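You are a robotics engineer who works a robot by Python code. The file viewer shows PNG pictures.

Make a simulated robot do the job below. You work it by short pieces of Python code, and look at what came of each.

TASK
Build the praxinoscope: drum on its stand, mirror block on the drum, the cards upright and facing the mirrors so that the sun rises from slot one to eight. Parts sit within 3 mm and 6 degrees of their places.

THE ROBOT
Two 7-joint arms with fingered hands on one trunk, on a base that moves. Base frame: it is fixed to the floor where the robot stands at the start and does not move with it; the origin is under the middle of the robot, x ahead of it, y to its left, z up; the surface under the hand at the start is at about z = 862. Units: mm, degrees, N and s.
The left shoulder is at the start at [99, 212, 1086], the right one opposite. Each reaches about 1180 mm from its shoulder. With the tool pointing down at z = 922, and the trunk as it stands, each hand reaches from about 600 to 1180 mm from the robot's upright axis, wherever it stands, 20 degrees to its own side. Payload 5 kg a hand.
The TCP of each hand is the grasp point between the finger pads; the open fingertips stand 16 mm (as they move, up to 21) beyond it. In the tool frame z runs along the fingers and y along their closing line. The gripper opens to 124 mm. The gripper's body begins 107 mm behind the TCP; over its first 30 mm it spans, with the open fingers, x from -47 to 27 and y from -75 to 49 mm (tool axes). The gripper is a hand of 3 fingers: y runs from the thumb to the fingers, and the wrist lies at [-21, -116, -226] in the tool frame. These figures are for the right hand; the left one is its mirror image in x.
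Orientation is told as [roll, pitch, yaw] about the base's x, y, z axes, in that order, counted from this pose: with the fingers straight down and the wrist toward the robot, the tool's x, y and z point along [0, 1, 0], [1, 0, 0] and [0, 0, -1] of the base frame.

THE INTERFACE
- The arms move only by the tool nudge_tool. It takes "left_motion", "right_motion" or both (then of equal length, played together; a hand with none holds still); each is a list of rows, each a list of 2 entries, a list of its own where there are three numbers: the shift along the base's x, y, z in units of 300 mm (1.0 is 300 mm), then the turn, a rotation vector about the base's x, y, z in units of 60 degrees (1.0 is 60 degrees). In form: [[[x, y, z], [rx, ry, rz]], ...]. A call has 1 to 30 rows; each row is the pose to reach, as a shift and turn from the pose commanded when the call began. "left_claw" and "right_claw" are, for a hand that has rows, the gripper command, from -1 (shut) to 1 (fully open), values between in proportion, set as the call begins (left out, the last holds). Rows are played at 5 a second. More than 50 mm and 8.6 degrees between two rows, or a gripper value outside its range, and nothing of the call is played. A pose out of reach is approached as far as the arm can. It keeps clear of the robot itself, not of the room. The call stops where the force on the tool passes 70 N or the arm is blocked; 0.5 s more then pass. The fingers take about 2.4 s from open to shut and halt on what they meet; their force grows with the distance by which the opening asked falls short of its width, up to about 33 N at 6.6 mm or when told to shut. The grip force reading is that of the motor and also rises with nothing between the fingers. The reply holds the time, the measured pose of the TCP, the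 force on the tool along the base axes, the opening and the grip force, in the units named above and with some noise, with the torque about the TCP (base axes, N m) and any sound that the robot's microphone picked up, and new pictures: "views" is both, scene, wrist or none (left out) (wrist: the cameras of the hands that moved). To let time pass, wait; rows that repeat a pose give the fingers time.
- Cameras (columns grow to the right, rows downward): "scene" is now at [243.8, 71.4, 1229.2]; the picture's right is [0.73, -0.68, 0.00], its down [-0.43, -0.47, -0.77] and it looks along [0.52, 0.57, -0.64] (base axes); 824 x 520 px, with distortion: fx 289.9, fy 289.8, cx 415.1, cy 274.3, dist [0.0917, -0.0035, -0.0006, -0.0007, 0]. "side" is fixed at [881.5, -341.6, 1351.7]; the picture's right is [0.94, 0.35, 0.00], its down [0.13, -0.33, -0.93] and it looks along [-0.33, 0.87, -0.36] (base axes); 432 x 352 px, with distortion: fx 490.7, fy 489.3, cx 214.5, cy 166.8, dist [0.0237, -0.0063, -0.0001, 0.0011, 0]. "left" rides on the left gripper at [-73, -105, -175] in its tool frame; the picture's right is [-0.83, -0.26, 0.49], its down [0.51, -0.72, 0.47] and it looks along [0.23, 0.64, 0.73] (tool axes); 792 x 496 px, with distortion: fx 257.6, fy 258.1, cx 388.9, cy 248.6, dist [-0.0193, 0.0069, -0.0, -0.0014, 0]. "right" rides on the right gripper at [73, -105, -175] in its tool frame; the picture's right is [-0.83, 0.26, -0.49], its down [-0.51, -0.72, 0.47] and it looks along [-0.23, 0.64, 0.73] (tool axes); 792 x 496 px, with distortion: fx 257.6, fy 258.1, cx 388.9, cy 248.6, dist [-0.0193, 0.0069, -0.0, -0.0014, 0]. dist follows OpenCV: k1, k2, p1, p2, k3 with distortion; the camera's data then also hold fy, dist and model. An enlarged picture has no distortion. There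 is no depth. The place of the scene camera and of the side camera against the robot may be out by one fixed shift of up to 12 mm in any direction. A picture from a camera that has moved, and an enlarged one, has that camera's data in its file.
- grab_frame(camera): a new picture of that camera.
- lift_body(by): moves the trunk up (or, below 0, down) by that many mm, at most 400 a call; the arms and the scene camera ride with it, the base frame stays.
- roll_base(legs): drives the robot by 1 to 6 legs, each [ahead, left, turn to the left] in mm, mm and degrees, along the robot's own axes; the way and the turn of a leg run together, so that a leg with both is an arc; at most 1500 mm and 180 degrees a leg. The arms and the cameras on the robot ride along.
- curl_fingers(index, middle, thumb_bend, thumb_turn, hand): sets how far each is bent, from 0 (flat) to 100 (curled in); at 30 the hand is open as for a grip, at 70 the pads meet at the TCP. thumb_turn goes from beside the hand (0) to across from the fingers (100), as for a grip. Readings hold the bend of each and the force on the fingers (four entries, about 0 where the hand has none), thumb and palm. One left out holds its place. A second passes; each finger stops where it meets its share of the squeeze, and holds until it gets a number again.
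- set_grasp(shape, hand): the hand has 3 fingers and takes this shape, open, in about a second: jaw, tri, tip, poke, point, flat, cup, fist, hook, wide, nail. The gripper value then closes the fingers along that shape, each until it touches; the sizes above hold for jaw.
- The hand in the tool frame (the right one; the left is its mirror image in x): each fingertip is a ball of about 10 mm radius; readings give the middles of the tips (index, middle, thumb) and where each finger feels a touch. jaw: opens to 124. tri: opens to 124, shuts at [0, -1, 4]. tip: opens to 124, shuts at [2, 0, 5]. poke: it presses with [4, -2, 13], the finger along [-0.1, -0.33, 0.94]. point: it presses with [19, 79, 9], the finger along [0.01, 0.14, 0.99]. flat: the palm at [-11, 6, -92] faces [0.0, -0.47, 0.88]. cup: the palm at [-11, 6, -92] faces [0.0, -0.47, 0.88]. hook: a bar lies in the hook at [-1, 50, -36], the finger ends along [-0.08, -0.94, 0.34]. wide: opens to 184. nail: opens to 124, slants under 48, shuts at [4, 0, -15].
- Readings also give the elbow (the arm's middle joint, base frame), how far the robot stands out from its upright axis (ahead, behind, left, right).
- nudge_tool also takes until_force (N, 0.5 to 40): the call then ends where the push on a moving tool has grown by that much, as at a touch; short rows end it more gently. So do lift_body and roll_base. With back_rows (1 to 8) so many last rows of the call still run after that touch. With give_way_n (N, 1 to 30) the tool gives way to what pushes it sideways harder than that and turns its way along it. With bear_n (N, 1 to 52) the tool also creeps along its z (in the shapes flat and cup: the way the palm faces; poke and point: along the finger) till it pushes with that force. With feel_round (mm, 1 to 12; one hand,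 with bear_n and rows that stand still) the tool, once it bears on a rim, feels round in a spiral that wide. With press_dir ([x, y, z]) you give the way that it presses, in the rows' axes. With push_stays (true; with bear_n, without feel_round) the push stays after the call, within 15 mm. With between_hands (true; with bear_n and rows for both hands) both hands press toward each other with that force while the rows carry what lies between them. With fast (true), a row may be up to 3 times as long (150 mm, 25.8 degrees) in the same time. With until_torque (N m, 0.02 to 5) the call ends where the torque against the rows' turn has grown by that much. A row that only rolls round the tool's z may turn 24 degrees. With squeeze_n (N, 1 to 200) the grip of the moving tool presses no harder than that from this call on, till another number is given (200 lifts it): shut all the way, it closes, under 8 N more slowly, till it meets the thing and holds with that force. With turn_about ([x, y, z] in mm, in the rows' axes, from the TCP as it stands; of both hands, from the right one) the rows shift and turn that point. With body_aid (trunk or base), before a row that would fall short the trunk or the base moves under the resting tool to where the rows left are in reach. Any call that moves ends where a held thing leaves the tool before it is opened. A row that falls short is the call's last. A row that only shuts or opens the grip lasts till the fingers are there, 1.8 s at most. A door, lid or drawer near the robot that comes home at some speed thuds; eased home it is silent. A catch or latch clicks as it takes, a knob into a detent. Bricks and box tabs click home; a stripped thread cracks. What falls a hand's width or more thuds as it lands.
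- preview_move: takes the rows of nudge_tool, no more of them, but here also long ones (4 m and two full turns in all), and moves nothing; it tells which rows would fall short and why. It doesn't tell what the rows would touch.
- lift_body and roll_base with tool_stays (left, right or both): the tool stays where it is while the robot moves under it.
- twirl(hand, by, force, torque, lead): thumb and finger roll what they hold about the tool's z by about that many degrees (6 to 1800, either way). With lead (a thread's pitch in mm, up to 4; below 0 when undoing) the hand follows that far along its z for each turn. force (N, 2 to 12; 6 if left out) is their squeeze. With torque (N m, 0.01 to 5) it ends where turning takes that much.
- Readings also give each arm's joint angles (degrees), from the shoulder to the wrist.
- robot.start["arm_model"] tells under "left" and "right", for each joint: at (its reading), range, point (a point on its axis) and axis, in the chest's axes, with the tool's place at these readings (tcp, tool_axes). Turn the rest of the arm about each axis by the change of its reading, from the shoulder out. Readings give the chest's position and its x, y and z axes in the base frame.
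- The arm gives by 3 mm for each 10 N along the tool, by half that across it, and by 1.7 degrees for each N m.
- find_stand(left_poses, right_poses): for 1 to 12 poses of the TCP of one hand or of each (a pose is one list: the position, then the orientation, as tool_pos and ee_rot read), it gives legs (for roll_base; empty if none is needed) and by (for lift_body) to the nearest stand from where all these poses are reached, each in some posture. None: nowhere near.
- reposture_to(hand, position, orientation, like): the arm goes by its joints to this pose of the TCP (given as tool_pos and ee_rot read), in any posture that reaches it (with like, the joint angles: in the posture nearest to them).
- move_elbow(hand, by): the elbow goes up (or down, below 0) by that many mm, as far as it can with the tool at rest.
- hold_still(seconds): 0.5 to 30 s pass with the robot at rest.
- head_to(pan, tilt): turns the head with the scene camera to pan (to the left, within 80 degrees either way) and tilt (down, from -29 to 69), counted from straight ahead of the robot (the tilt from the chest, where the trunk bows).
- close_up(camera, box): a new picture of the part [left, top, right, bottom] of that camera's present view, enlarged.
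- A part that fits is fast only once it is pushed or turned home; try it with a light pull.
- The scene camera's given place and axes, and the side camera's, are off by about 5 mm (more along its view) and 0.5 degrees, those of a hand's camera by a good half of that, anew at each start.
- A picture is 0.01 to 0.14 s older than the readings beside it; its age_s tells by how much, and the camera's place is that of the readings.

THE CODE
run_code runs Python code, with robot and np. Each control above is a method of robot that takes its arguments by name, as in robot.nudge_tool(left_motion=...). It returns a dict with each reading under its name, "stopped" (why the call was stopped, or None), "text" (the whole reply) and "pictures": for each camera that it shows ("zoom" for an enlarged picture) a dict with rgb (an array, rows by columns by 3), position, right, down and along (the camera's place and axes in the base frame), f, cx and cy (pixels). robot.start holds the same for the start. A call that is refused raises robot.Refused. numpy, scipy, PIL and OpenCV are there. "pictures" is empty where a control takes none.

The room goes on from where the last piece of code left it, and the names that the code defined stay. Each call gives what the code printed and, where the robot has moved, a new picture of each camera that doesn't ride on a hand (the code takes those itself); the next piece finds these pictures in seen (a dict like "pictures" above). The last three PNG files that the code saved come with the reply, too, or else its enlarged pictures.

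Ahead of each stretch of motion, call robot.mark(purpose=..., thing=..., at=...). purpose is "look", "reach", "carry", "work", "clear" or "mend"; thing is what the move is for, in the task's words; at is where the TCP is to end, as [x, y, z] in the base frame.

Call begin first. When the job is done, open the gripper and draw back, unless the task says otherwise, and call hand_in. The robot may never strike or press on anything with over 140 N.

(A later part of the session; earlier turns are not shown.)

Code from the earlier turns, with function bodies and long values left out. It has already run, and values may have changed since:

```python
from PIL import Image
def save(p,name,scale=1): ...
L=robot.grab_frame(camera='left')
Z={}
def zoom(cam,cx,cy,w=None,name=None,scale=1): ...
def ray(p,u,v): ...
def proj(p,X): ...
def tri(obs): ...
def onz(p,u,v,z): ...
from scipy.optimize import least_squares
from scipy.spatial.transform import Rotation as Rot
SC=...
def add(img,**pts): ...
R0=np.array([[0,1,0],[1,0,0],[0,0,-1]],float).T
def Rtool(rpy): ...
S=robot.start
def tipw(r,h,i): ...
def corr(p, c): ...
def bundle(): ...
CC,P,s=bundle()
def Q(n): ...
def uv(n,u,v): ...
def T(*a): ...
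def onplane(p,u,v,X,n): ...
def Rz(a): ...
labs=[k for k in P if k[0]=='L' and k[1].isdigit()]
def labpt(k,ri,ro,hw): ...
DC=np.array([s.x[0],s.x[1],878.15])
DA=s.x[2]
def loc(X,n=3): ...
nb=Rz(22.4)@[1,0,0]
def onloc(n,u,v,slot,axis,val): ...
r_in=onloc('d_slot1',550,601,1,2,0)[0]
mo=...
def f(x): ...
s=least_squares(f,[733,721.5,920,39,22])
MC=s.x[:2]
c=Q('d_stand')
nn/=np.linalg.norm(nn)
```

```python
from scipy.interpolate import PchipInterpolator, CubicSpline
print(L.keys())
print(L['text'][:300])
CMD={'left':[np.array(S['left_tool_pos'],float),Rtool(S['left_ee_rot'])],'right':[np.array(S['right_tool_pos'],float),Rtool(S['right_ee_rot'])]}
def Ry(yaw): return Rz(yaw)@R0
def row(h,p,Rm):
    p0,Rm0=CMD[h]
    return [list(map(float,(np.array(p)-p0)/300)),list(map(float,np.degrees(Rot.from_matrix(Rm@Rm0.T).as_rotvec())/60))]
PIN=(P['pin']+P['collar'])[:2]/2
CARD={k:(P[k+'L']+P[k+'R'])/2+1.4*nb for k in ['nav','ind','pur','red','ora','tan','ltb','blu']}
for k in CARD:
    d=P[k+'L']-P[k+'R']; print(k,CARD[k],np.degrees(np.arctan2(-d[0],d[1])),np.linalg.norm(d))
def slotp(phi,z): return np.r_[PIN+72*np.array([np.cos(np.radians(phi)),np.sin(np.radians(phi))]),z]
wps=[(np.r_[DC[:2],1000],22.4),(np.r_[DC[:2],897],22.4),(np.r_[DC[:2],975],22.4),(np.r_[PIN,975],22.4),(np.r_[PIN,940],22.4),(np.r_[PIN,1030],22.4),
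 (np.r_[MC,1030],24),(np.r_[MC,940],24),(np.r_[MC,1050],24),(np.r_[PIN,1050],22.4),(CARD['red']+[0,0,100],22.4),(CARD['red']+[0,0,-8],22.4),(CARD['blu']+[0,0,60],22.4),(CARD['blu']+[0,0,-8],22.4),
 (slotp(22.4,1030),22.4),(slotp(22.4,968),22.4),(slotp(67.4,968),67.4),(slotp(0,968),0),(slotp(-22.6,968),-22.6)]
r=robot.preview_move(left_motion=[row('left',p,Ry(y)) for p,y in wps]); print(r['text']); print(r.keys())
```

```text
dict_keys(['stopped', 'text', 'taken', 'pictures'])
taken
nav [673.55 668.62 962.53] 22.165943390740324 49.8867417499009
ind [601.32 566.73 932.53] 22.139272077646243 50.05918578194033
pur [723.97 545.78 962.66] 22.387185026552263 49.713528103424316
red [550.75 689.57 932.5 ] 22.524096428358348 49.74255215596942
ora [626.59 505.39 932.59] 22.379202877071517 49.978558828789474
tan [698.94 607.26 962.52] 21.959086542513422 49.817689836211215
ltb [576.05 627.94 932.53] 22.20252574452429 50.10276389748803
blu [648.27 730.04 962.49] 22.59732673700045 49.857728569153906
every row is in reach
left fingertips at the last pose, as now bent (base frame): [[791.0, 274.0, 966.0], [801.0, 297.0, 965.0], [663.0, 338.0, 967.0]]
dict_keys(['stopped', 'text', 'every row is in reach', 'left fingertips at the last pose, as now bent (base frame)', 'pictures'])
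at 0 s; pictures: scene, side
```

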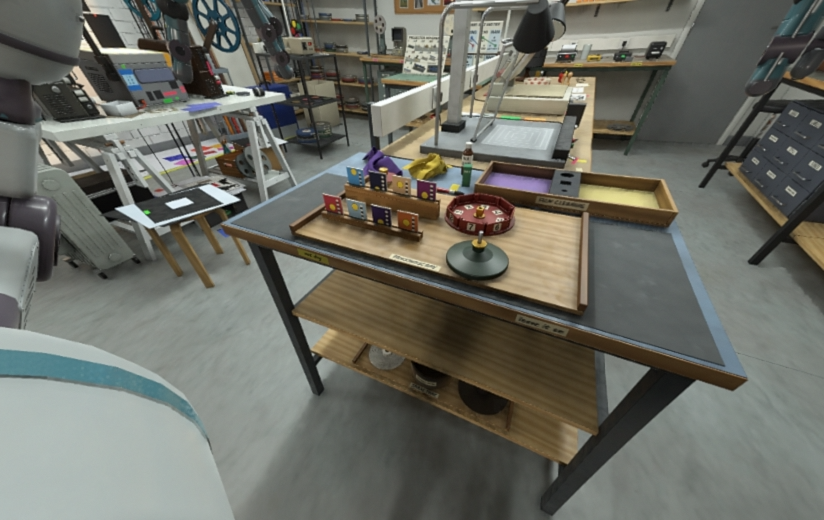

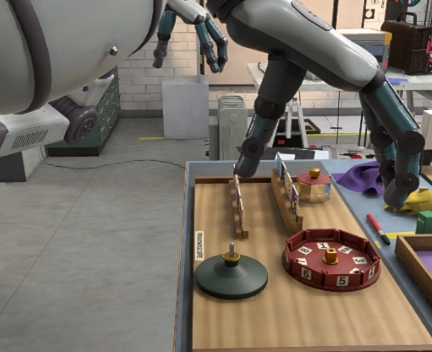

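```python
from scipy.spatial.transform import Slerp
LOG=[]
def path_rows(h,wps,step=42,astep=7.5,acc=14,rad=45,end_step=None):
    # wps: list of (position, rotation matrix); corners are rounded, speed ramps up and down
    pts=[CMD[h][0]]+[np.array(w[0],float) for w in wps]; Rs=[CMD[h][1]]+[w[1] for w in wps]
    n=len(pts); dense=[(pts[0],0.)]
    for i in range(1,n):
        if i<n-1:
            la=np.linalg.norm(pts[i]-pts[i-1]); lb=np.linalg.norm(pts[i+1]-pts[i])
            r=wps[i-1][2] if len(wps[i-1])>2 else rad
            ra=min(r,la*(0.5 if i>1 else 0.95)); rb=min(r,lb*(0.5 if i<n-2 else 0.95))
            a=pts[i]+(pts[i-1]-pts[i])*ra/max(la,1e-6); b=pts[i]+(pts[i+1]-pts[i])*rb/max(lb,1e-6)
            ua=i-ra/max(la,1e-6); ub=i+rb/max(lb,1e-6)
            p0,u0=dense[-1]
            for t in np.linspace(0,1,30)[1:]: dense.append((p0+(a-p0)*t,u0+(ua-u0)*t))
            for t in np.linspace(0,1,30)[1:]: dense.append(((1-t)**2*a+2*t*(1-t)*pts[i]+t*t*b,(1-t)**2*ua+2*t*(1-t)*i+t*t*ub))
        else:
            p0,u0=dense[-1]
            for t in np.linspace(0,1,30)[1:]: dense.append((p0+(pts[i]-p0)*t,u0+(i-u0)*t))
    Pd=np.array([d[0] for d in dense]); U=np.clip([d[1] for d in dense],0,n-1)
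    sl=Slerp(np.arange(n),Rot.from_matrix(np.array(Rs))); Rd=sl(U)
    da=np.degrees((Rd[1:]*Rd[:-1].inv()).magnitude()); dp=np.linalg.norm(np.diff(Pd,axis=0),axis=1)
    s=np.r_[0,np.cumsum(np.maximum(dp,da*step/astep)+1e-9)]; Ltot=s[-1]
    e=end_step or acc*0.6
    N=1
    while True:
        v=np.array([min(step,acc*(k+0.7),e+acc*(N-1-k)) for k in range(N)])
        if v.sum()>=Ltot: break
        N+=1
    ss=np.cumsum(v)*Ltot/v.sum()
    out=[]
    for x in ss:
        p=np.array([np.interp(x,s,Pd[:,j]) for j in range(3)]); out.append((p,sl(min(np.interp(x,s,U),n-1)).as_matrix()))
    return out
def claw(w): return float(np.clip(-1+2*w/124,-1,1))
def brief(r,h='left'):
    print('t',r['clock'],'stop',r['stopped'],'pos',r[h+'_tool_pos'],'rot',r[h+'_ee_rot'],'F',r[h+'_wrist_force'],'T',r[h+'_torque'],'w',r[h+'_gripper_width'],'grip',r[h+'_grip_force'],'elbow',r[h+'_elbow'])
    print('  tips',r[h+'_fingertips'],'ff',r[h+'_finger forces'],'joints',r[h+'_joint angles'],'chest',r['chest position'],[k+':'+str(r[k]) for k in r if 'sound' in k or 'heard' in k])
def play(h,poses,width=None,**kw):
    global last
    a={h+'_motion':[row(h,p,Rm) for p,Rm in poses]}
    if width is not None: a[h+'_claw']=claw(width)
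    r=robot.nudge_tool(**a,**kw); last=r; LOG.append({k:v for k,v in r.items() if k!='pictures'})
    if r['stopped'] is None and 'bear_n' not in kw and 'give_way_n' not in kw: CMD[h]=[np.array(poses[-1][0],float),poses[-1][1]]
    else: CMD[h]=[np.array(r[h+'_tool_pos'],float),Rtool(r[h+'_ee_rot'])]
    brief(r,h); return r
def go(h,wps,width=None,pk={},**kw): return play(h,path_rows(h,wps,**pk),width,**kw)
hover=np.r_[DC[:2],965]
robot.mark(purpose='reach',thing='drum',at=[float(DC[0]),float(DC[1]),897.])
r=robot.set_grasp(shape='tip',hand='left'); brief(r)
r=go('left',[(np.r_[DC[0]-20,DC[1]+12,1070],Ry(22.4),90),(hover,Ry(22.4))],width=42)
print(r['text'])
g=robot.grab_frame(camera='left')['pictures']['left']; g['cam']='left'; Z['l1']=g; SC['l1']=1.5; save(g,'l1.png',1.5)
```

```text
t 0.9 stop None pos [436.3, 677.9, 1169.3] rot [0.0, 0.1, 0.0] F [0.3, -1.2, -0.1] T [0.0, -0.01, 0.02] w 119.1 grip 0.1 elbow [97.3, 687.1, 1016.1]
  tips [[-1.5, 67.4, 3.0], [13.2, -3.6, -51.4], [0.3, -71.5, 2.1]] ff [0.0, 0.0, 0.1, 0.0, 0.0, 0.1] joints [23.3, 77.5, 71.8, 104.8, 87.3, -112.5, 3.1] chest [82.3, -0.1, 1098.5] []
t 4.5 stop None pos [813.2, 445.4, 965.7] rot [0.0, -0.4, 22.3] F [0.6, 0.0, -0.3] T [0.01, -0.02, -0.06] w 43.5 grip 0.0 elbow [304.5, 619.3, 1241.2]
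  tips [[-0.6, 30.3, 4.3], [12.4, -4.5, -57.1], [0.1, -30.9, 3.2]] ff [0.1, 0.0, 0.0, 0.0, 0.0, 0.0] joints [-12.0, 118.9, 47.3, 100.7, 74.5, -62.3, 63.8] chest [81.1, 0.5, 1100.5] []
clock: 4.5
left_tool_pos: [813.2, 445.4, 965.7]
left_ee_rot: [0.0, -0.4, 22.3]
left_wrist_force: [0.6, 0.0, -0.3]
left_torque: [0.01, -0.02, -0.06]
left_gripper_width: 43.5
left_grip_force: 0.0
left_shape: tip
left_bend: [56.0, 93.0, 56.0, 100.0]
left_finger forces: [0.1, 0.0, 0.0, 0.0, 0.0, 0.0]
left_fingertips: [[-0.6, 30.3, 4.3], [12.4, -4.5, -57.1], [0.1, -30.9, 3.2]]
left_joint angles: [-12.0, 118.9, 47.3, 100.7, 74.5, -62.3, 63.8]
left_elbow: [304.5, 619.3, 1241.2]
right_tool_pos: [825.2, 110.0, 1173.8]
right_ee_rot: [0.0, 0.0, -0.1]
right_wrist_force: [0.4, 0.2, 0.4]
right_torque: [-0.02, -0.02, 0.0]
right_gripper_width: 123.7
right_grip_force: 0.1
right_shape: jaw
right_bend: [30.0, 30.0, 30.0, 97.0]
right_finger forces: [0.0, 0.1, 0.0, 0.0, 0.0, 0.0]
right_fingertips: [[9.5, 70.6, 4.5], [-15.8, 72.6, 5.2], [0.1, -72.7, 1.8]]
right_joint angles: [146.3, 14.1, -79.8, 80.5, -107.1, 93.0, -115.5]
right_elbow: [539.3, -292.2, 1255.5]
left joints allow a turn about the tool's z of: [180.0, -130.0]
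trunk travel left (down, up): [-275.0, 288.0]
robot x, y, heading: [2.0, 1.3, 0.1]
stands out: [921.0, 297.0, 711.0, 378.0]
chest position: [81.1, 0.5, 1100.5]
chest axes: [[0.8079, 0.0, -0.5894], [0.0, 1.0, 0.0], [0.5894, 0.0, 0.8079]]
head pan, tilt: [47.3, 39.6]
at 5 s; pictures: scene, side, l1.png
```

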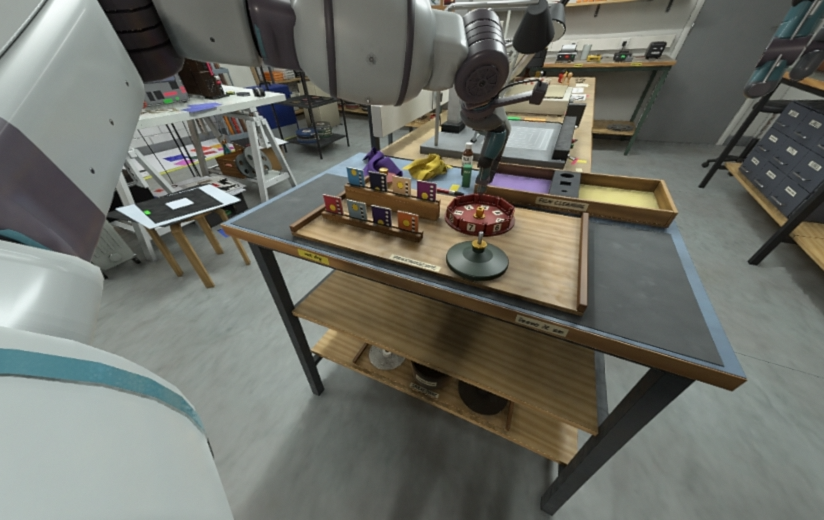

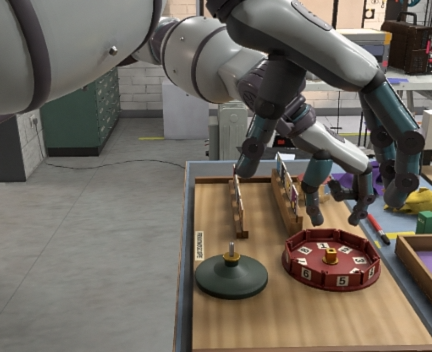

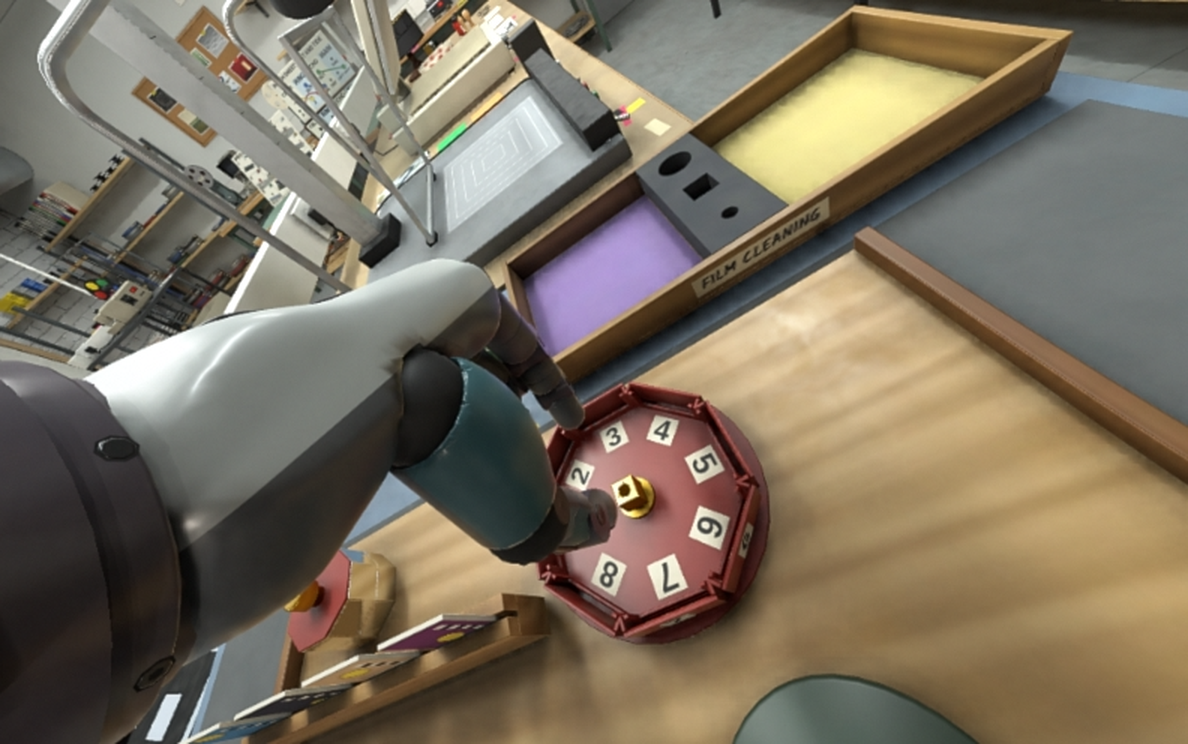

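```python
from PIL import ImageDraw
def zoomat(cam,X,wmm,name,scale=1.5):
    g=robot.grab_frame(camera=cam)['pictures'][cam]
    q=corr(g,CC[cam]); c=proj(q,X)[0]; d=(np.array(X)-q['position'])@q['along']
    W={'scene':824,'side':432,'left':792,'right':792}[cam]
    w=min(wmm*g['f']/d,W-1)
    p=zoom(cam,c[0],c[1],w); Z[name]=p; SC[name]=scale; save(p,name+'.png',scale); return p
def overlay(name,pts=[],balls=[],lines=[],out=None):
    s=SC[name]; q=Q(name); im=Image.fromarray(Z[name]['rgb'].astype(np.uint8)); im=im.resize((int(im.width*s),int(im.height*s)),Image.LANCZOS); d=ImageDraw.Draw(im)
    px=lambda X:(proj(q,X)+.5)*s-.5
    for X in pts:
        u,v=px(X)[0]; d.line([u-5,v,u+5,v],fill=(0,255,0)); d.line([u,v-5,u,v+5],fill=(0,255,0))
    for X,rr in balls:
        w=np.array(X)-q['position']; w/=np.linalg.norm(w); a=np.cross(w,[0,0,1.]); a/=np.linalg.norm(a); b=np.cross(w,a)
        d.line([tuple(x) for x in px([X+rr*(a*np.cos(t)+b*np.sin(t)) for t in np.linspace(0,2*np.pi,40)])],fill=(0,255,255))
    for Ln in lines: d.line([tuple(x) for x in px(Ln)],fill=(0,255,0))
    im.save((out or name)+'.png')
balls=[(tipw(last,'left',i),10) for i in (0,2)]
pts=[P[k] for k in ['hub','h2','h4','h6','h8']+labs]
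for cam,n,s in [('side','d2',2.5),('right','r2',1.5),('left','l2',1.5)]:
    zoomat(cam,[DC[0],DC[1],935 if cam!='left' else 890],170 if cam=='side' else 220,n,s); overlay(n,pts,balls)
```

```text
at 5 s; pictures: d2.png, r2.png, l2.png
```

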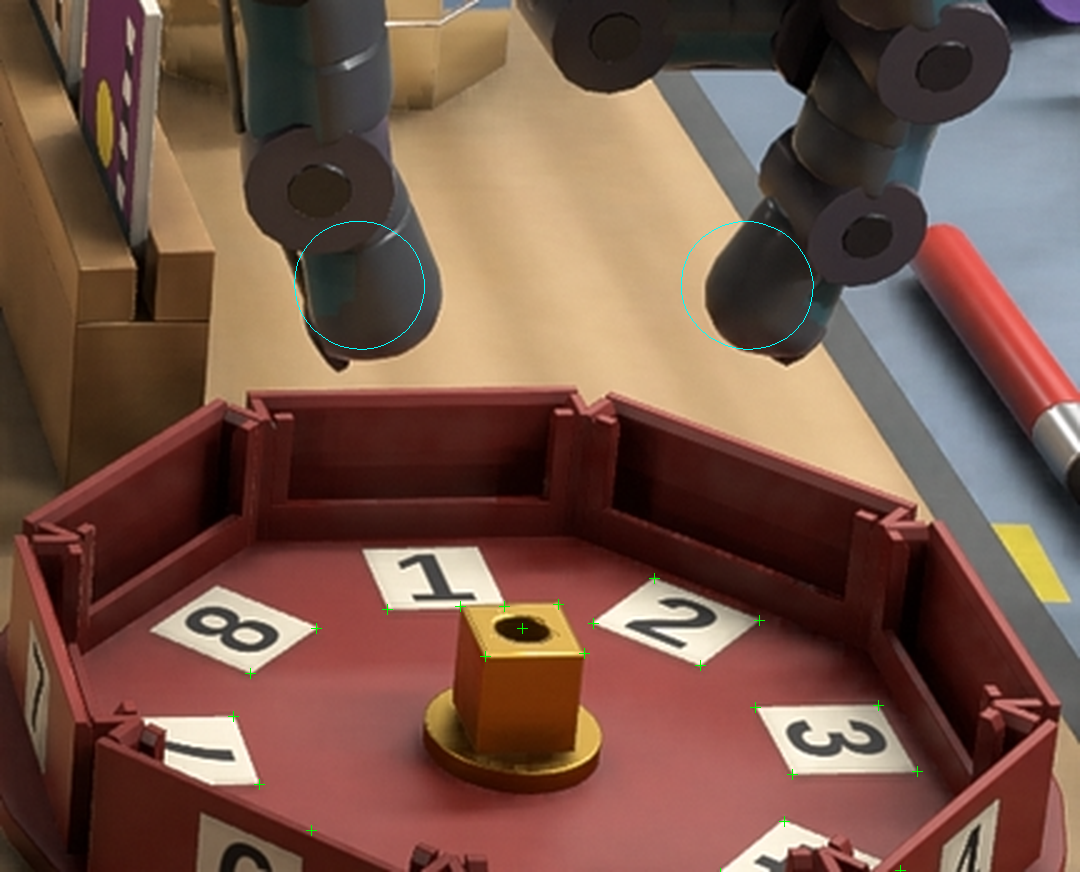

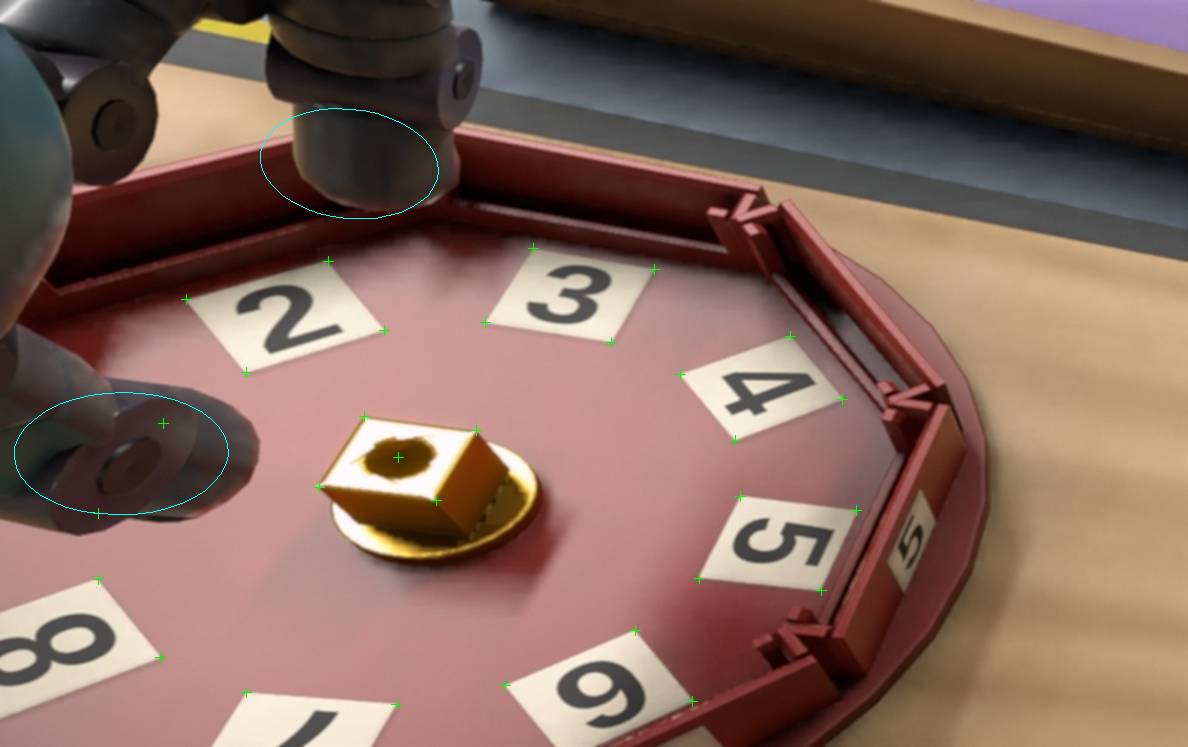

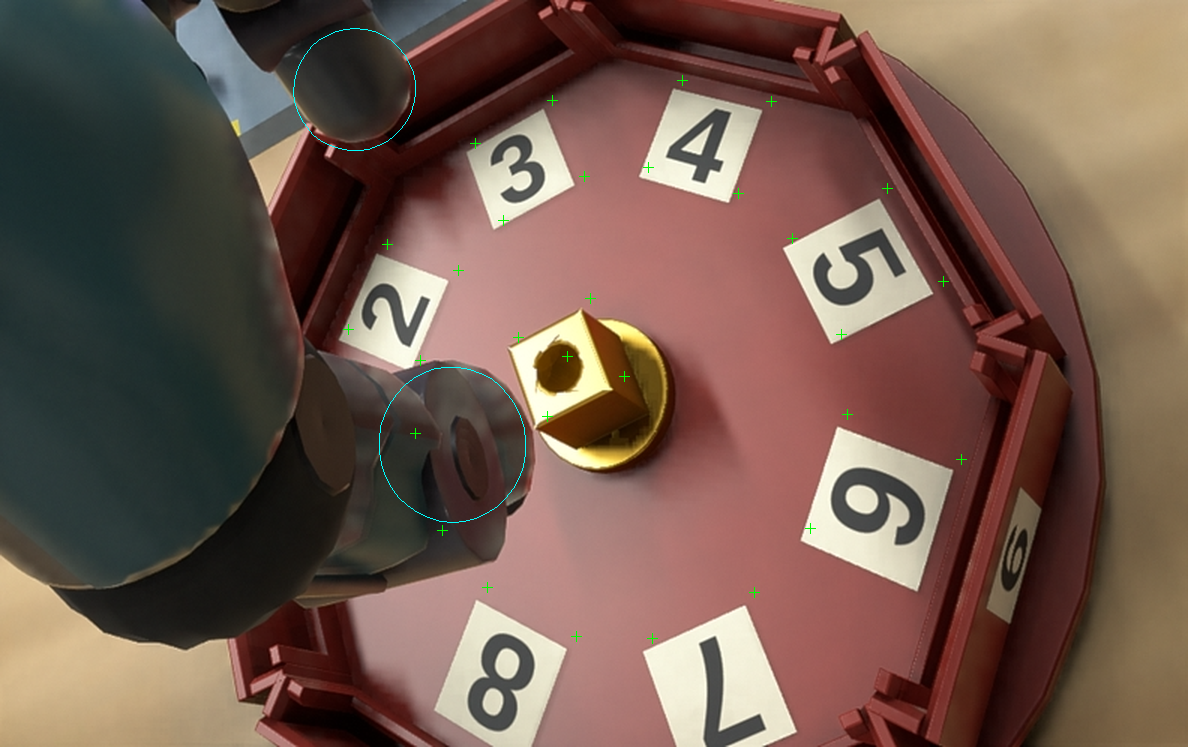

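```python
l2pts=dict(hub=(558,368),h2=(509,349),h4=(582,309),h6=(612,391),h8=(537,430),L3o2=(466,152),L3o4=(542,110),L3i4=(575,186),L3i2=(494,229),
 L4o3=(674,89),L4o5=(762,109),L4i5=(729,203),L4i3=(639,177),L5o4=(879,199),L5o6=(933,293),L5i6=(832,344),L5i4=(783,248),L6i5=(837,427),L6o5=(952,470),L6i7=(800,540),
 L7i6=(745,605),L7i8=(643,650),L8i7=(567,649),L8i1=(477,600),L2o3=(378,254),L2i3=(448,281))
def pnp(name,pts,prior=None):
    q0=Q(name); s=SC[name]
    X=np.array([p[0] for p in pts]); U=(np.array([p[1] for p in pts],float)+.5)/s-.5
    f=lambda c:((proj(corr(q0,c),X)-U)*s).ravel()
    o=least_squares(f,np.zeros(6),loss='soft_l1'); return corr(q0,o.x),o
def drumpt(k,c=None,a=None):
    c=DC if c is None else c; a=DA if a is None else a
    return c+Rz(a)@labpt(k,43.3,63.4,10.05)
q,o=pnp('l2',[(drumpt(k) if k[0]=='L' else P[k],v) for k,v in l2pts.items()])
print(o.x,np.std(o.fun)); q0=Q('l2')
def campose(q): 
    M=np.eye(4); M[:3,:3]=np.array([q['right'],q['down'],q['along']]).T; M[:3,3]=q['position']; return M
D=campose(q)@np.linalg.inv(campose(q0))
tp=np.array(last['left_tool_pos']); print('tcp shift in W',D[:3,:3]@tp+D[:3,3]-tp,'rot',np.degrees(Rot.from_matrix(D[:3,:3]).as_rotvec()))
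for i,o in [(0,[('d2',769,295),('r2',376,160)]),(2,[('d2',374,290),('r2',150,455)])]:
    X,r=T(*o); print(X,r,X-tipw(last,'left',i),Rtool(last['left_ee_rot']).T@(X-tipw(last,'left',i)))
for i in range(3): 
    g=robot.grab_frame(camera='left')['pictures']['left']; print(g['position'],g['right'],g['along'])
```

```text
[ 1.49 -3.15  1.06 -0.24  0.15  0.19] 0.7321595629190928
tcp shift in W [ 2.54 -1.68 -0.49] rot [-0.05  0.33 -0.1 ]
[844.68 455.73 960.67] [0.4, 0.4] [ 3.19 -0.62 -0.94] [-1.78  2.71  0.96]
[786.52 431.65 962.56] [0.7, 0.7] [ 1.92 -2.12  0.27] [-2.69  0.97 -0.27]
[ 744.3  336.3 1140.7] [ 0.07 -0.87 -0.49] [ 0.51  0.46 -0.73]
[ 744.3  336.3 1140.7] [ 0.07 -0.87 -0.49] [ 0.51  0.46 -0.73]
[ 744.3  336.3 1140.7] [ 0.07 -0.87 -0.49] [ 0.51  0.46 -0.73]
at 5 s; pictures: none, as the robot has not moved
```

```python
OFF=np.array([2.5,-1.5,-0.4])
gp=np.array([DC[0],DC[1],897.5])-OFF
r=go('left',[(gp+[0,0,35],Ry(22.4),20),(gp,Ry(22.4))],width=34,pk=dict(step=25,acc=10,end_step=4))
r=play('left',[tuple(CMD['left'])],width=0,squeeze_n=25)
balls=[(tipw(last,'left',i)+OFF,10) for i in (0,2)]
for cam,n,s in [('side','d3',2.5),('left','l3',1.5)]:
    zoomat(cam,[DC[0],DC[1],895],190 if cam=='side' else 220,n,s); overlay(n,pts if cam=='side' else [],balls if cam=='side' else [])
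```

```text
t 6.0 stop None pos [811.0, 449.4, 897.9] rot [0.1, -0.2, 22.3] F [0.2, -0.5, -0.6] T [0.01, 0.02, -0.03] w 30.5 grip 0.1 elbow [309.3, 623.5, 1221.8]
  tips [[-1.5, 26.1, 4.9], [12.4, -4.5, -57.1], [-0.7, -26.6, 3.3]] ff [0.0, 0.0, 0.0, 0.2, 0.0, 0.0] joints [-15.9, 118.1, 44.6, 102.4, 69.1, -57.7, 68.5] chest [80.8, 0.5, 1100.6] []
t 7.5 stop None pos [811.2, 449.4, 897.6] rot [0.0, -0.4, 22.3] F [-0.2, -0.6, 0.1] T [0.01, -0.06, 0.02] w 9.6 grip 24.5 elbow [307.5, 621.3, 1218.2]
  tips [[-3.2, 13.4, 5.6], [13.1, -3.5, -62.9], [2.8, -15.8, 3.0]] ff [23.5, 0.0, 0.1, 0.0, 23.4, 0.1] joints [-15.9, 118.0, 44.6, 102.4, 68.9, -57.6, 68.7] chest [81.0, 0.6, 1100.6] []
at 8 s; pictures: scene, side, d3.png, l3.png
```

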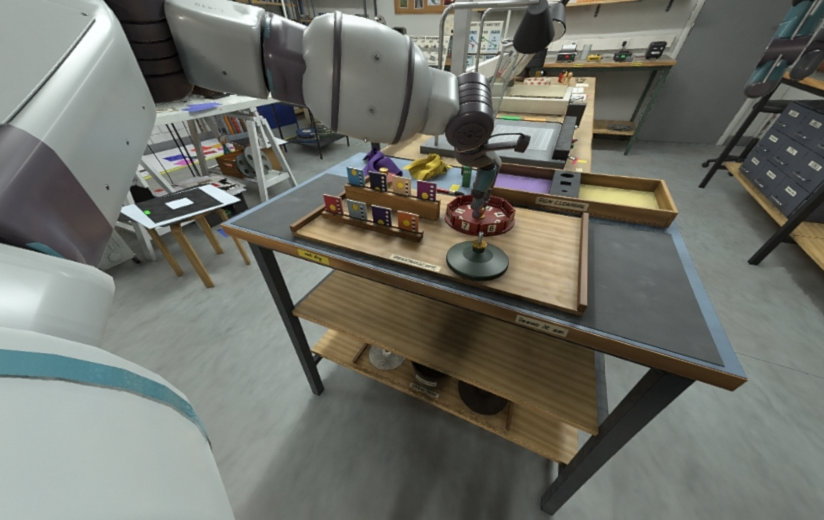

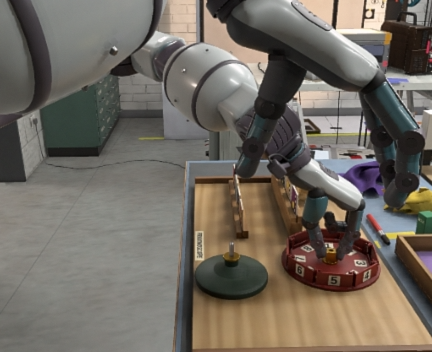

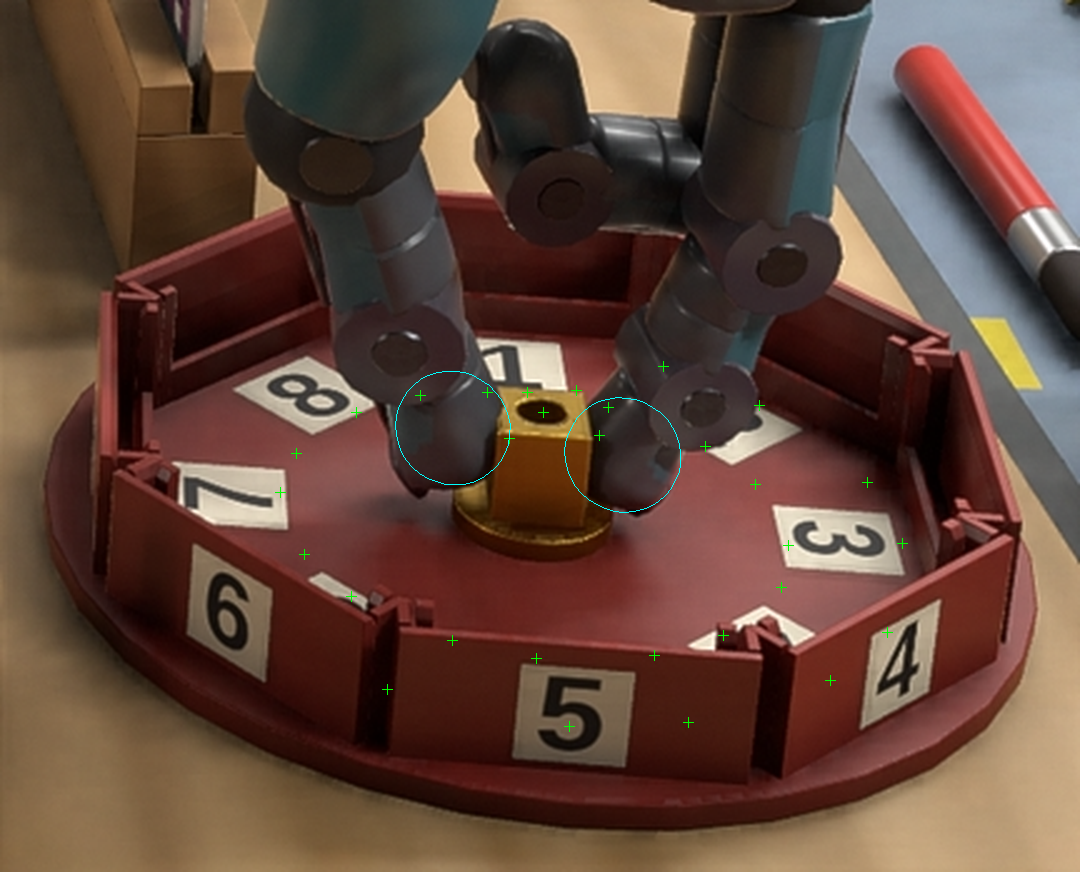

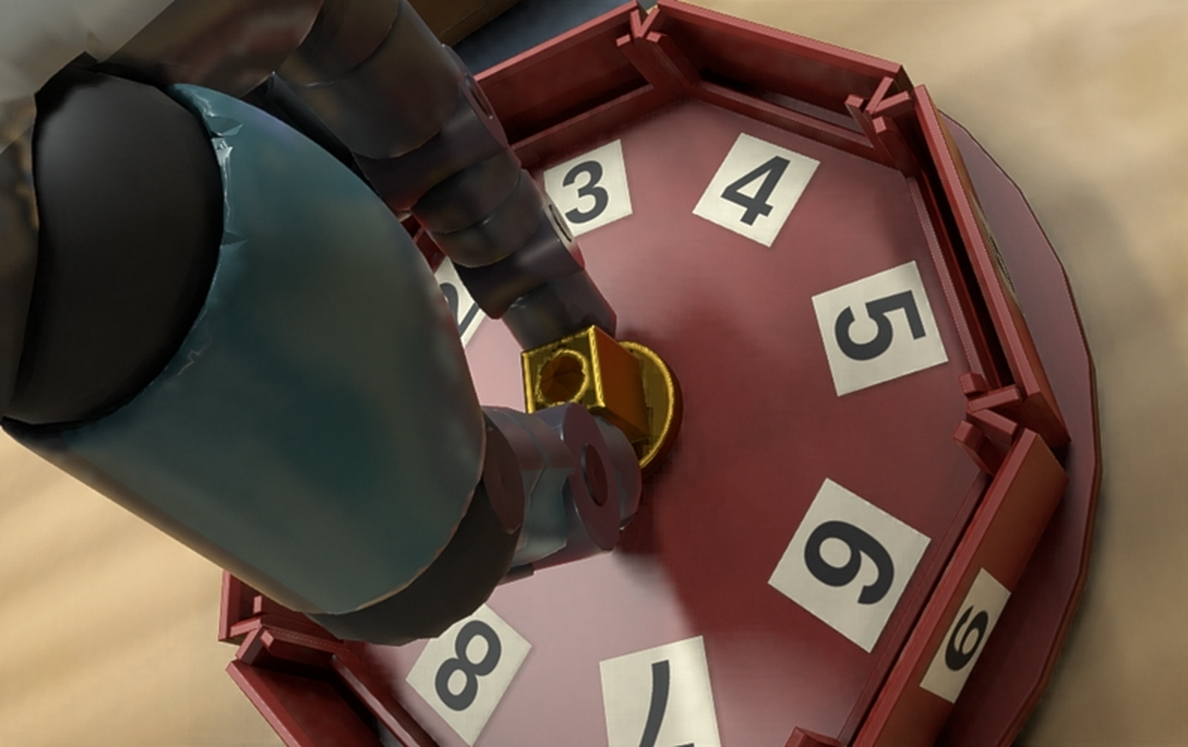

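```python
from scipy.ndimage import map_coordinates, gaussian_filter, gaussian_filter1d
for u,v in [(604,597),(714,595),(707,689),(595,690)]: print(onloc('d_drum',u,v,5,0,77.1))
for u,v in [(512,472),(583,485),(573,547),(506,533)]: print(onloc('s_drum',u,v,7,0,77.1))
def quad_edges(c,n,ns=7):
    out=[]; c=np.array(c,float); m=c.mean(0)
    for i in range(4):
        a,b=c[i],c[(i+1)%4]; t=(b-a)/np.linalg.norm(b-a); o=(a+b)/2-m; o-=t*(o@t); o/=np.linalg.norm(o)
        for s in np.linspace(.12,.88,ns): out.append((a+(b-a)*s,t,o,np.array(n,float)))
    return out
def drum_model(wl=(77.1,9.0,3.0,21.0),floor=True):
    E=[]
    for n in range(1,9):
        Rm=Rz(-45*(n-3))
        if floor: E+=quad_edges([Rm@x for x in [(43.3,-10.05,0),(63.4,-10.05,0),(63.4,10.05,0),(43.3,10.05,0)]],(0,0,1))
        r,h,z0,z1=wl
        E+=quad_edges([Rm@x for x in [(r,-h,z0),(r,h,z0),(r,h,z1),(r,-h,z1)]],Rm@[1,0,0])
    return [np.array(x) for x in zip(*E)]
def sample(img,xy): return np.stack([map_coordinates(img[...,c],[xy[...,1],xy[...,0]],order=1,mode='nearest') for c in range(3)],-1)
def label_test(ci,co):
    ri=(ci[:,1]+ci[:,2])/2/(ci[:,0]+1); ro=(co[:,1]+co[:,2])/2/(co[:,0]+1)
    return (ri>0.74)&(ri<1.08)&(ci[:,1]>70)&(ro<ri-0.1)&(ro<0.8)&(ci[:,1]>co[:,1]+25)&(abs(co[:,1]-co[:,2])<0.16*co[:,0]+4)
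def find_edges(q,E,t,Rm,rng_mm,test=label_test,feat=lambda c:c[...,1]):
    X=E[0]@Rm.T+t; Tn=E[1]@Rm.T; O=E[2]@Rm.T; N=E[3]@Rm.T
    v=q['position']-X; dist=np.linalg.norm(v,axis=1); vis=(np.sum(v*N,1)/dist>0.25)
    img=q['rgb'].astype(float); H,W=img.shape[:2]
    u=proj(q,X); tt=proj(q,X+Tn*.5)-u; tt/=np.linalg.norm(tt,axis=1)[:,None]; nn=np.c_[tt[:,1],-tt[:,0]]
    nn*=np.sign(np.sum((proj(q,X+O*.5)-u)*nn,1))[:,None]
    vis&=(u[:,0]>6)&(u[:,0]<W-7)&(u[:,1]>6)&(u[:,1]<H-7)
    ppm=q['f']/np.median((X-q['position'])@q['along']); rp=max(rng_mm*ppm,3); ks=np.arange(-rp-4,rp+4.01,0.5)
    idx=np.where(vis)[0]
    if len(idx)==0: return idx,np.zeros((0,2)),np.zeros((0,2)),ppm
    prof=np.mean([sample(img,u[idx,None]+nn[idx,None]*ks[None,:,None]+tt[idx,None]*o) for o in(-1,0,1)],0)
    g=-gaussian_filter1d(feat(prof),1.6,axis=1,order=1)
    I=[];Uo=[]
    for j,i in enumerate(idx):
        gj=g[j]; c=np.where((gj[1:-1]>gj[:-2])&(gj[1:-1]>=gj[2:])&(gj[1:-1]>1.5))[0]+1; c=c[(c>=7)&(c<len(ks)-7)]
        if len(c)==0: continue
        c=c[test(prof[j,c-5],prof[j,c+5])]
        if len(c)==0: continue
        k=c[np.argmin(abs(ks[c]))]; d=0.5*(gj[k-1]-gj[k+1])/(gj[k-1]-2*gj[k]+gj[k+1])
        I.append(i); Uo.append(u[i]+nn[i]*(ks[k]+0.5*d))
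    I=np.array(I,int); return I,np.array(Uo).reshape(-1,2),nn[I],ppm
def fit_obj(qs,E,t,Rm,free=(0,1,2,3,4,5),rngs=(4,3,2,1.2,1),verbose=True,**kw):
    t=np.array(t,float); free=list(free)
    for rg in rngs:
        M=[(q,)+find_edges(q,E,t,Rm,rg,**kw) for q in qs]
        def upd(x):
            y=np.zeros(6); y[free]=x; return t+y[:3],Rot.from_rotvec(np.radians(y[3:])).as_matrix()@Rm
        def f(x):
            t2,R2=upd(x); return np.concatenate([np.sum((proj(q,E[0][I]@R2.T+t2)-U)*n,1)/ppm for q,I,U,n,ppm in M if len(I)]+[x*0.003])
        o=least_squares(f,np.zeros(len(free)),loss='cauchy',f_scale=rg/4); t,Rm=upd(o.x)
    if verbose: print('  n',[len(m[1]) for m in M],'med',round(float(np.median(abs(o.fun))),3),'pos',t,'rpy',Rot.from_matrix(Rm).as_euler('xyz',degrees=True))
    return t,Rm
DE=drum_model()
print('start'); fit_obj([Q(n) for n in ['r_drum','l_drum','s_drum','d_drum']],DE,DC,Rz(DA))
for n in ['r_drum','l_drum','s_drum','d_drum']: fit_obj([Q(n)],DE,DC,Rz(DA))
zoomat('right',DC+[0,0,10],230,'r3'); zoomat('scene',DC+[0,0,10],230,'s3')
print('now'); t3,R3=fit_obj([Q(n) for n in ['r3','s3','d3']],DE,DC,Rz(DA-10),rngs=(6,5,4,3,2,1.2,1))
fit_obj([Q('l3')],DE,t3-OFF,R3)
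def drum_lines(t,Rm):
    Ls=[]
    for n in range(1,9):
        M=Rm@Rz(-45*(n-3))
        Ls.append(np.array([(43.3,-10.05,0),(63.4,-10.05,0),(63.4,10.05,0),(43.3,10.05,0),(43.3,-10.05,0)])@M.T+t)
        Ls.append(np.array([(77.1,-29,24),(77.1,29,24)])@M.T+t)
    Ls.append(np.array([(8,8,22),(8,-8,22),(-8,-8,22),(-8,8,22),(8,8,22)])@Rm.T+t); return Ls
for n in ['r3','s3','d3']: overlay(n,lines=drum_lines(t3,R3))
```

```text
[77.1  -9.12 19.35]
[77.1   9.22 19.34]
[77.1   9.86  0.92]
[77.1  -8.99  1.15]
[77.1  -9.47 18.63]
[77.1   9.06 19.21]
[77.1   8.87  0.97]
[77.1  -8.98  0.75]
start
  n [208, 229, 167, 189] med 0.103 pos [813.43 445.29 878.2 ] rpy [-0.01 -0.01 22.5 ]
  n [211] med 0.073 pos [813.35 445.15 878.48] rpy [-0.07 -0.25 22.43]
  n [226] med 0.068 pos [812.76 445.55 879.03] rpy [ 0.15 -0.02 22.53]
  n [209] med 0.143 pos [807.74 441.6  880.94] rpy [ 0.04 -0.62 22.52]
  n [201] med 0.15 pos [813.95 439.08 881.31] rpy [ 0.61 -0.07 22.42]
now
  n [117, 179, 188] med 0.269 pos [813.13 445.81 877.58] rpy [ 0.45 -0.61 12.54]
  n [127] med 0.053 pos [809.9  447.53 880.55] rpy [ 0.07 -0.04 12.4 ]
at 8 s; pictures: r3.png, s3.png, d3.png
```

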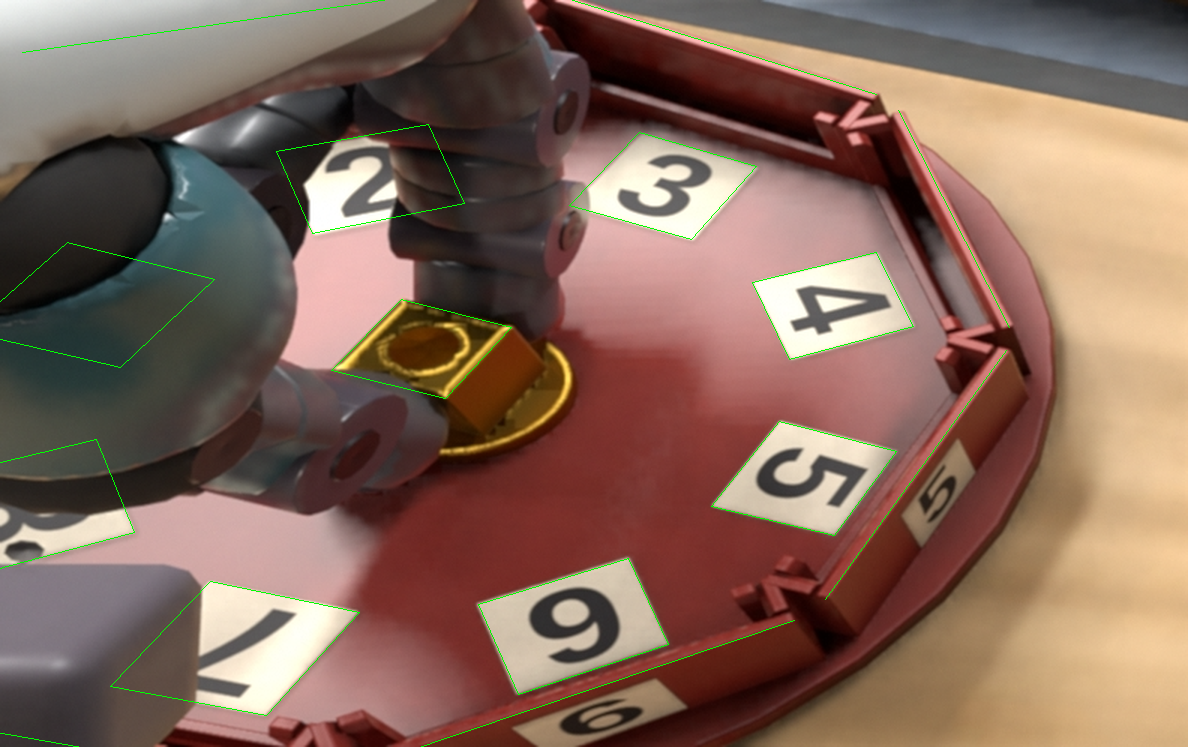

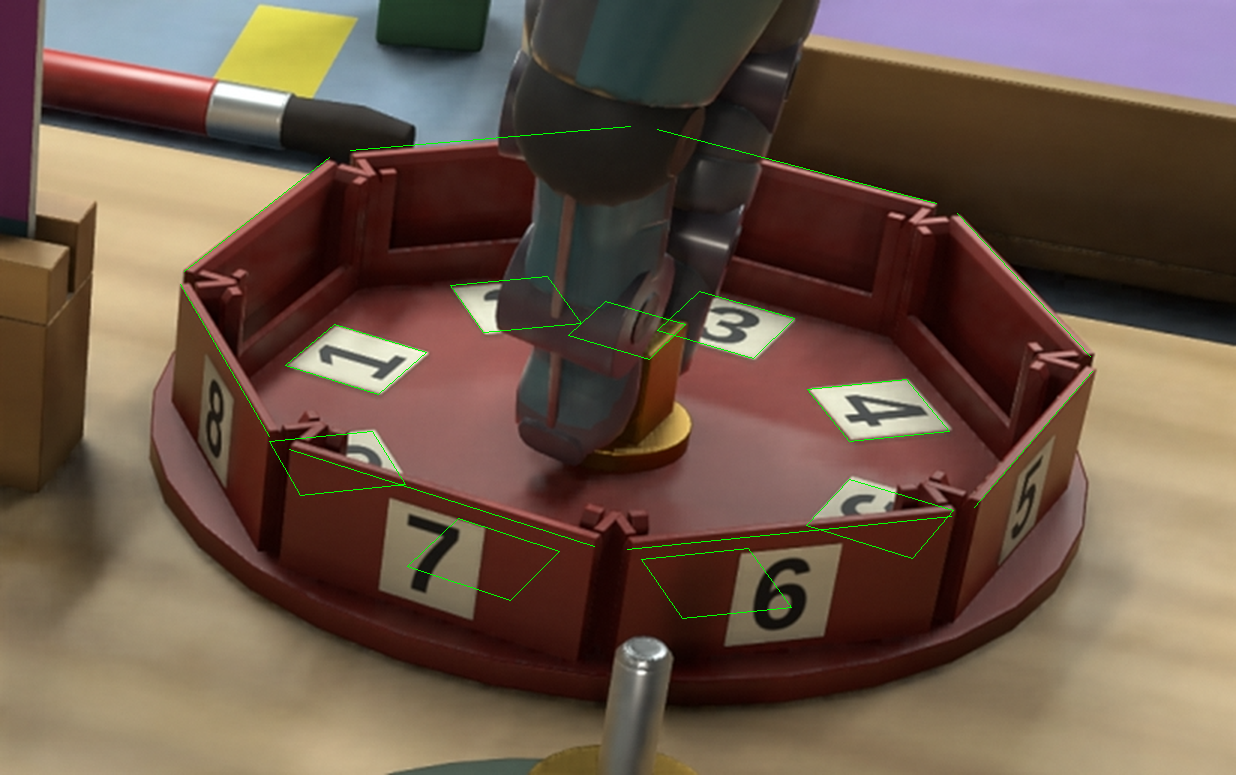

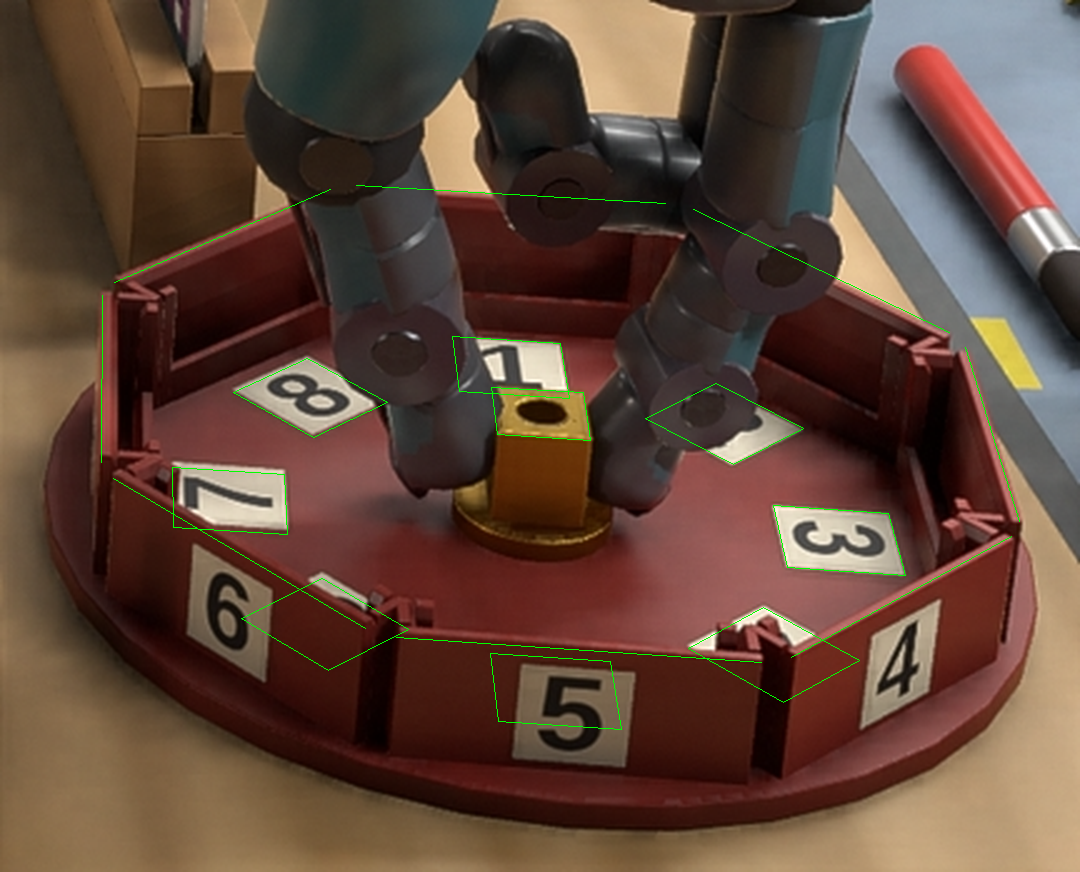

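```python
DE=drum_model((77.1,9.15,0.9,19.2))
for n in ['r_drum','l_drum','s_drum','d_drum']: fit_obj([Q(n)],DE,DC,Rz(DA))
t3,R3=fit_obj([Q(n) for n in ['r3','s3','d3']],DE,t3,R3)
tl3,Rl3=fit_obj([Q('l3')],DE,t3-OFF,R3)
c0=CMD['left'][0].copy(); Rc=CMD['left'][1]
dxy=PIN-t3[:2]
tgt=c0+np.r_[dxy,77]
robot.mark(purpose='carry',thing='drum onto its stand',at=[float(PIN[0]),float(PIN[1]),941.])
r=go('left',[(c0+[0,0,88],Rc,40),(c0+np.r_[dxy,88],Rc,12),(tgt,Rc)],pk=dict(step=30,acc=7,end_step=3))
t0=t3+np.r_[dxy,77]
for cam,n,s in [('side','d4',2.5),('right','r4',1.5),('scene','s4',1.5),('left','l4',1.5)]: zoomat(cam,t0+[0,0,-5],220,n,s)
t4,R4=fit_obj([Q(n) for n in ['r4','s4','d4']],DE,t0,R3,rngs=(7,5,4,3,2,1.2,1))
tl4,Rl4=fit_obj([Q('l4')],DE,t4-OFF,R4,rngs=(7,5,4,3,2,1.2,1))
for n in ['r4','s4','d4']: overlay(n,pts=[P['pin'],P['collar']],lines=drum_lines(t4,R4))
```

```text
n [218] med 0.069 pos [813.34 445.13 878.49] rpy [-0.04 -0.26 22.43]
  n [245] med 0.085 pos [812.27 445.72 879.43] rpy [ 0.1  -0.1  22.53]
  n [211] med 0.101 pos [809.3  442.64 880.66] rpy [-0.05  0.22 22.52]
  n [204] med 0.091 pos [813.62 442.97 879.6 ] rpy [-0.1   0.06 22.5 ]
  n [134, 182, 186] med 0.103 pos [813.   445.49 878.25] rpy [ 0.02  0.09 12.61]
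  n [143] med 0.057 pos [809.81 447.47 880.71] rpy [ 0.16 -0.03 12.43]
t 10.6 stop None pos [661.4, 339.2, 975.7] rot [0.0, 0.0, 22.3] F [-0.5, 0.4, -2.0] T [0.04, -0.05, -0.01] w 9.0 grip 24.9 elbow [249.0, 641.7, 1238.5]
  tips [[-3.0, 13.5, 4.9], [13.3, -2.3, -71.7], [-0.5, -16.5, 3.1]] ff [24.0, 0.0, 0.1, 0.0, 24.3, 0.0] joints [-1.9, 113.0, 46.5, 127.6, 71.2, -75.9, 81.3] chest [82.8, -0.4, 1098.3] []
  n [101, 189, 194] med 0.131 pos [661.13 334.85 955.45] rpy [ 1.81  1.51 20.57]
  n [136] med 0.05 pos [659.49 336.68 957.74] rpy [ 2.22  1.4  20.65]
at 11 s; pictures: scene, side, r4.png, s4.png, d4.png
```

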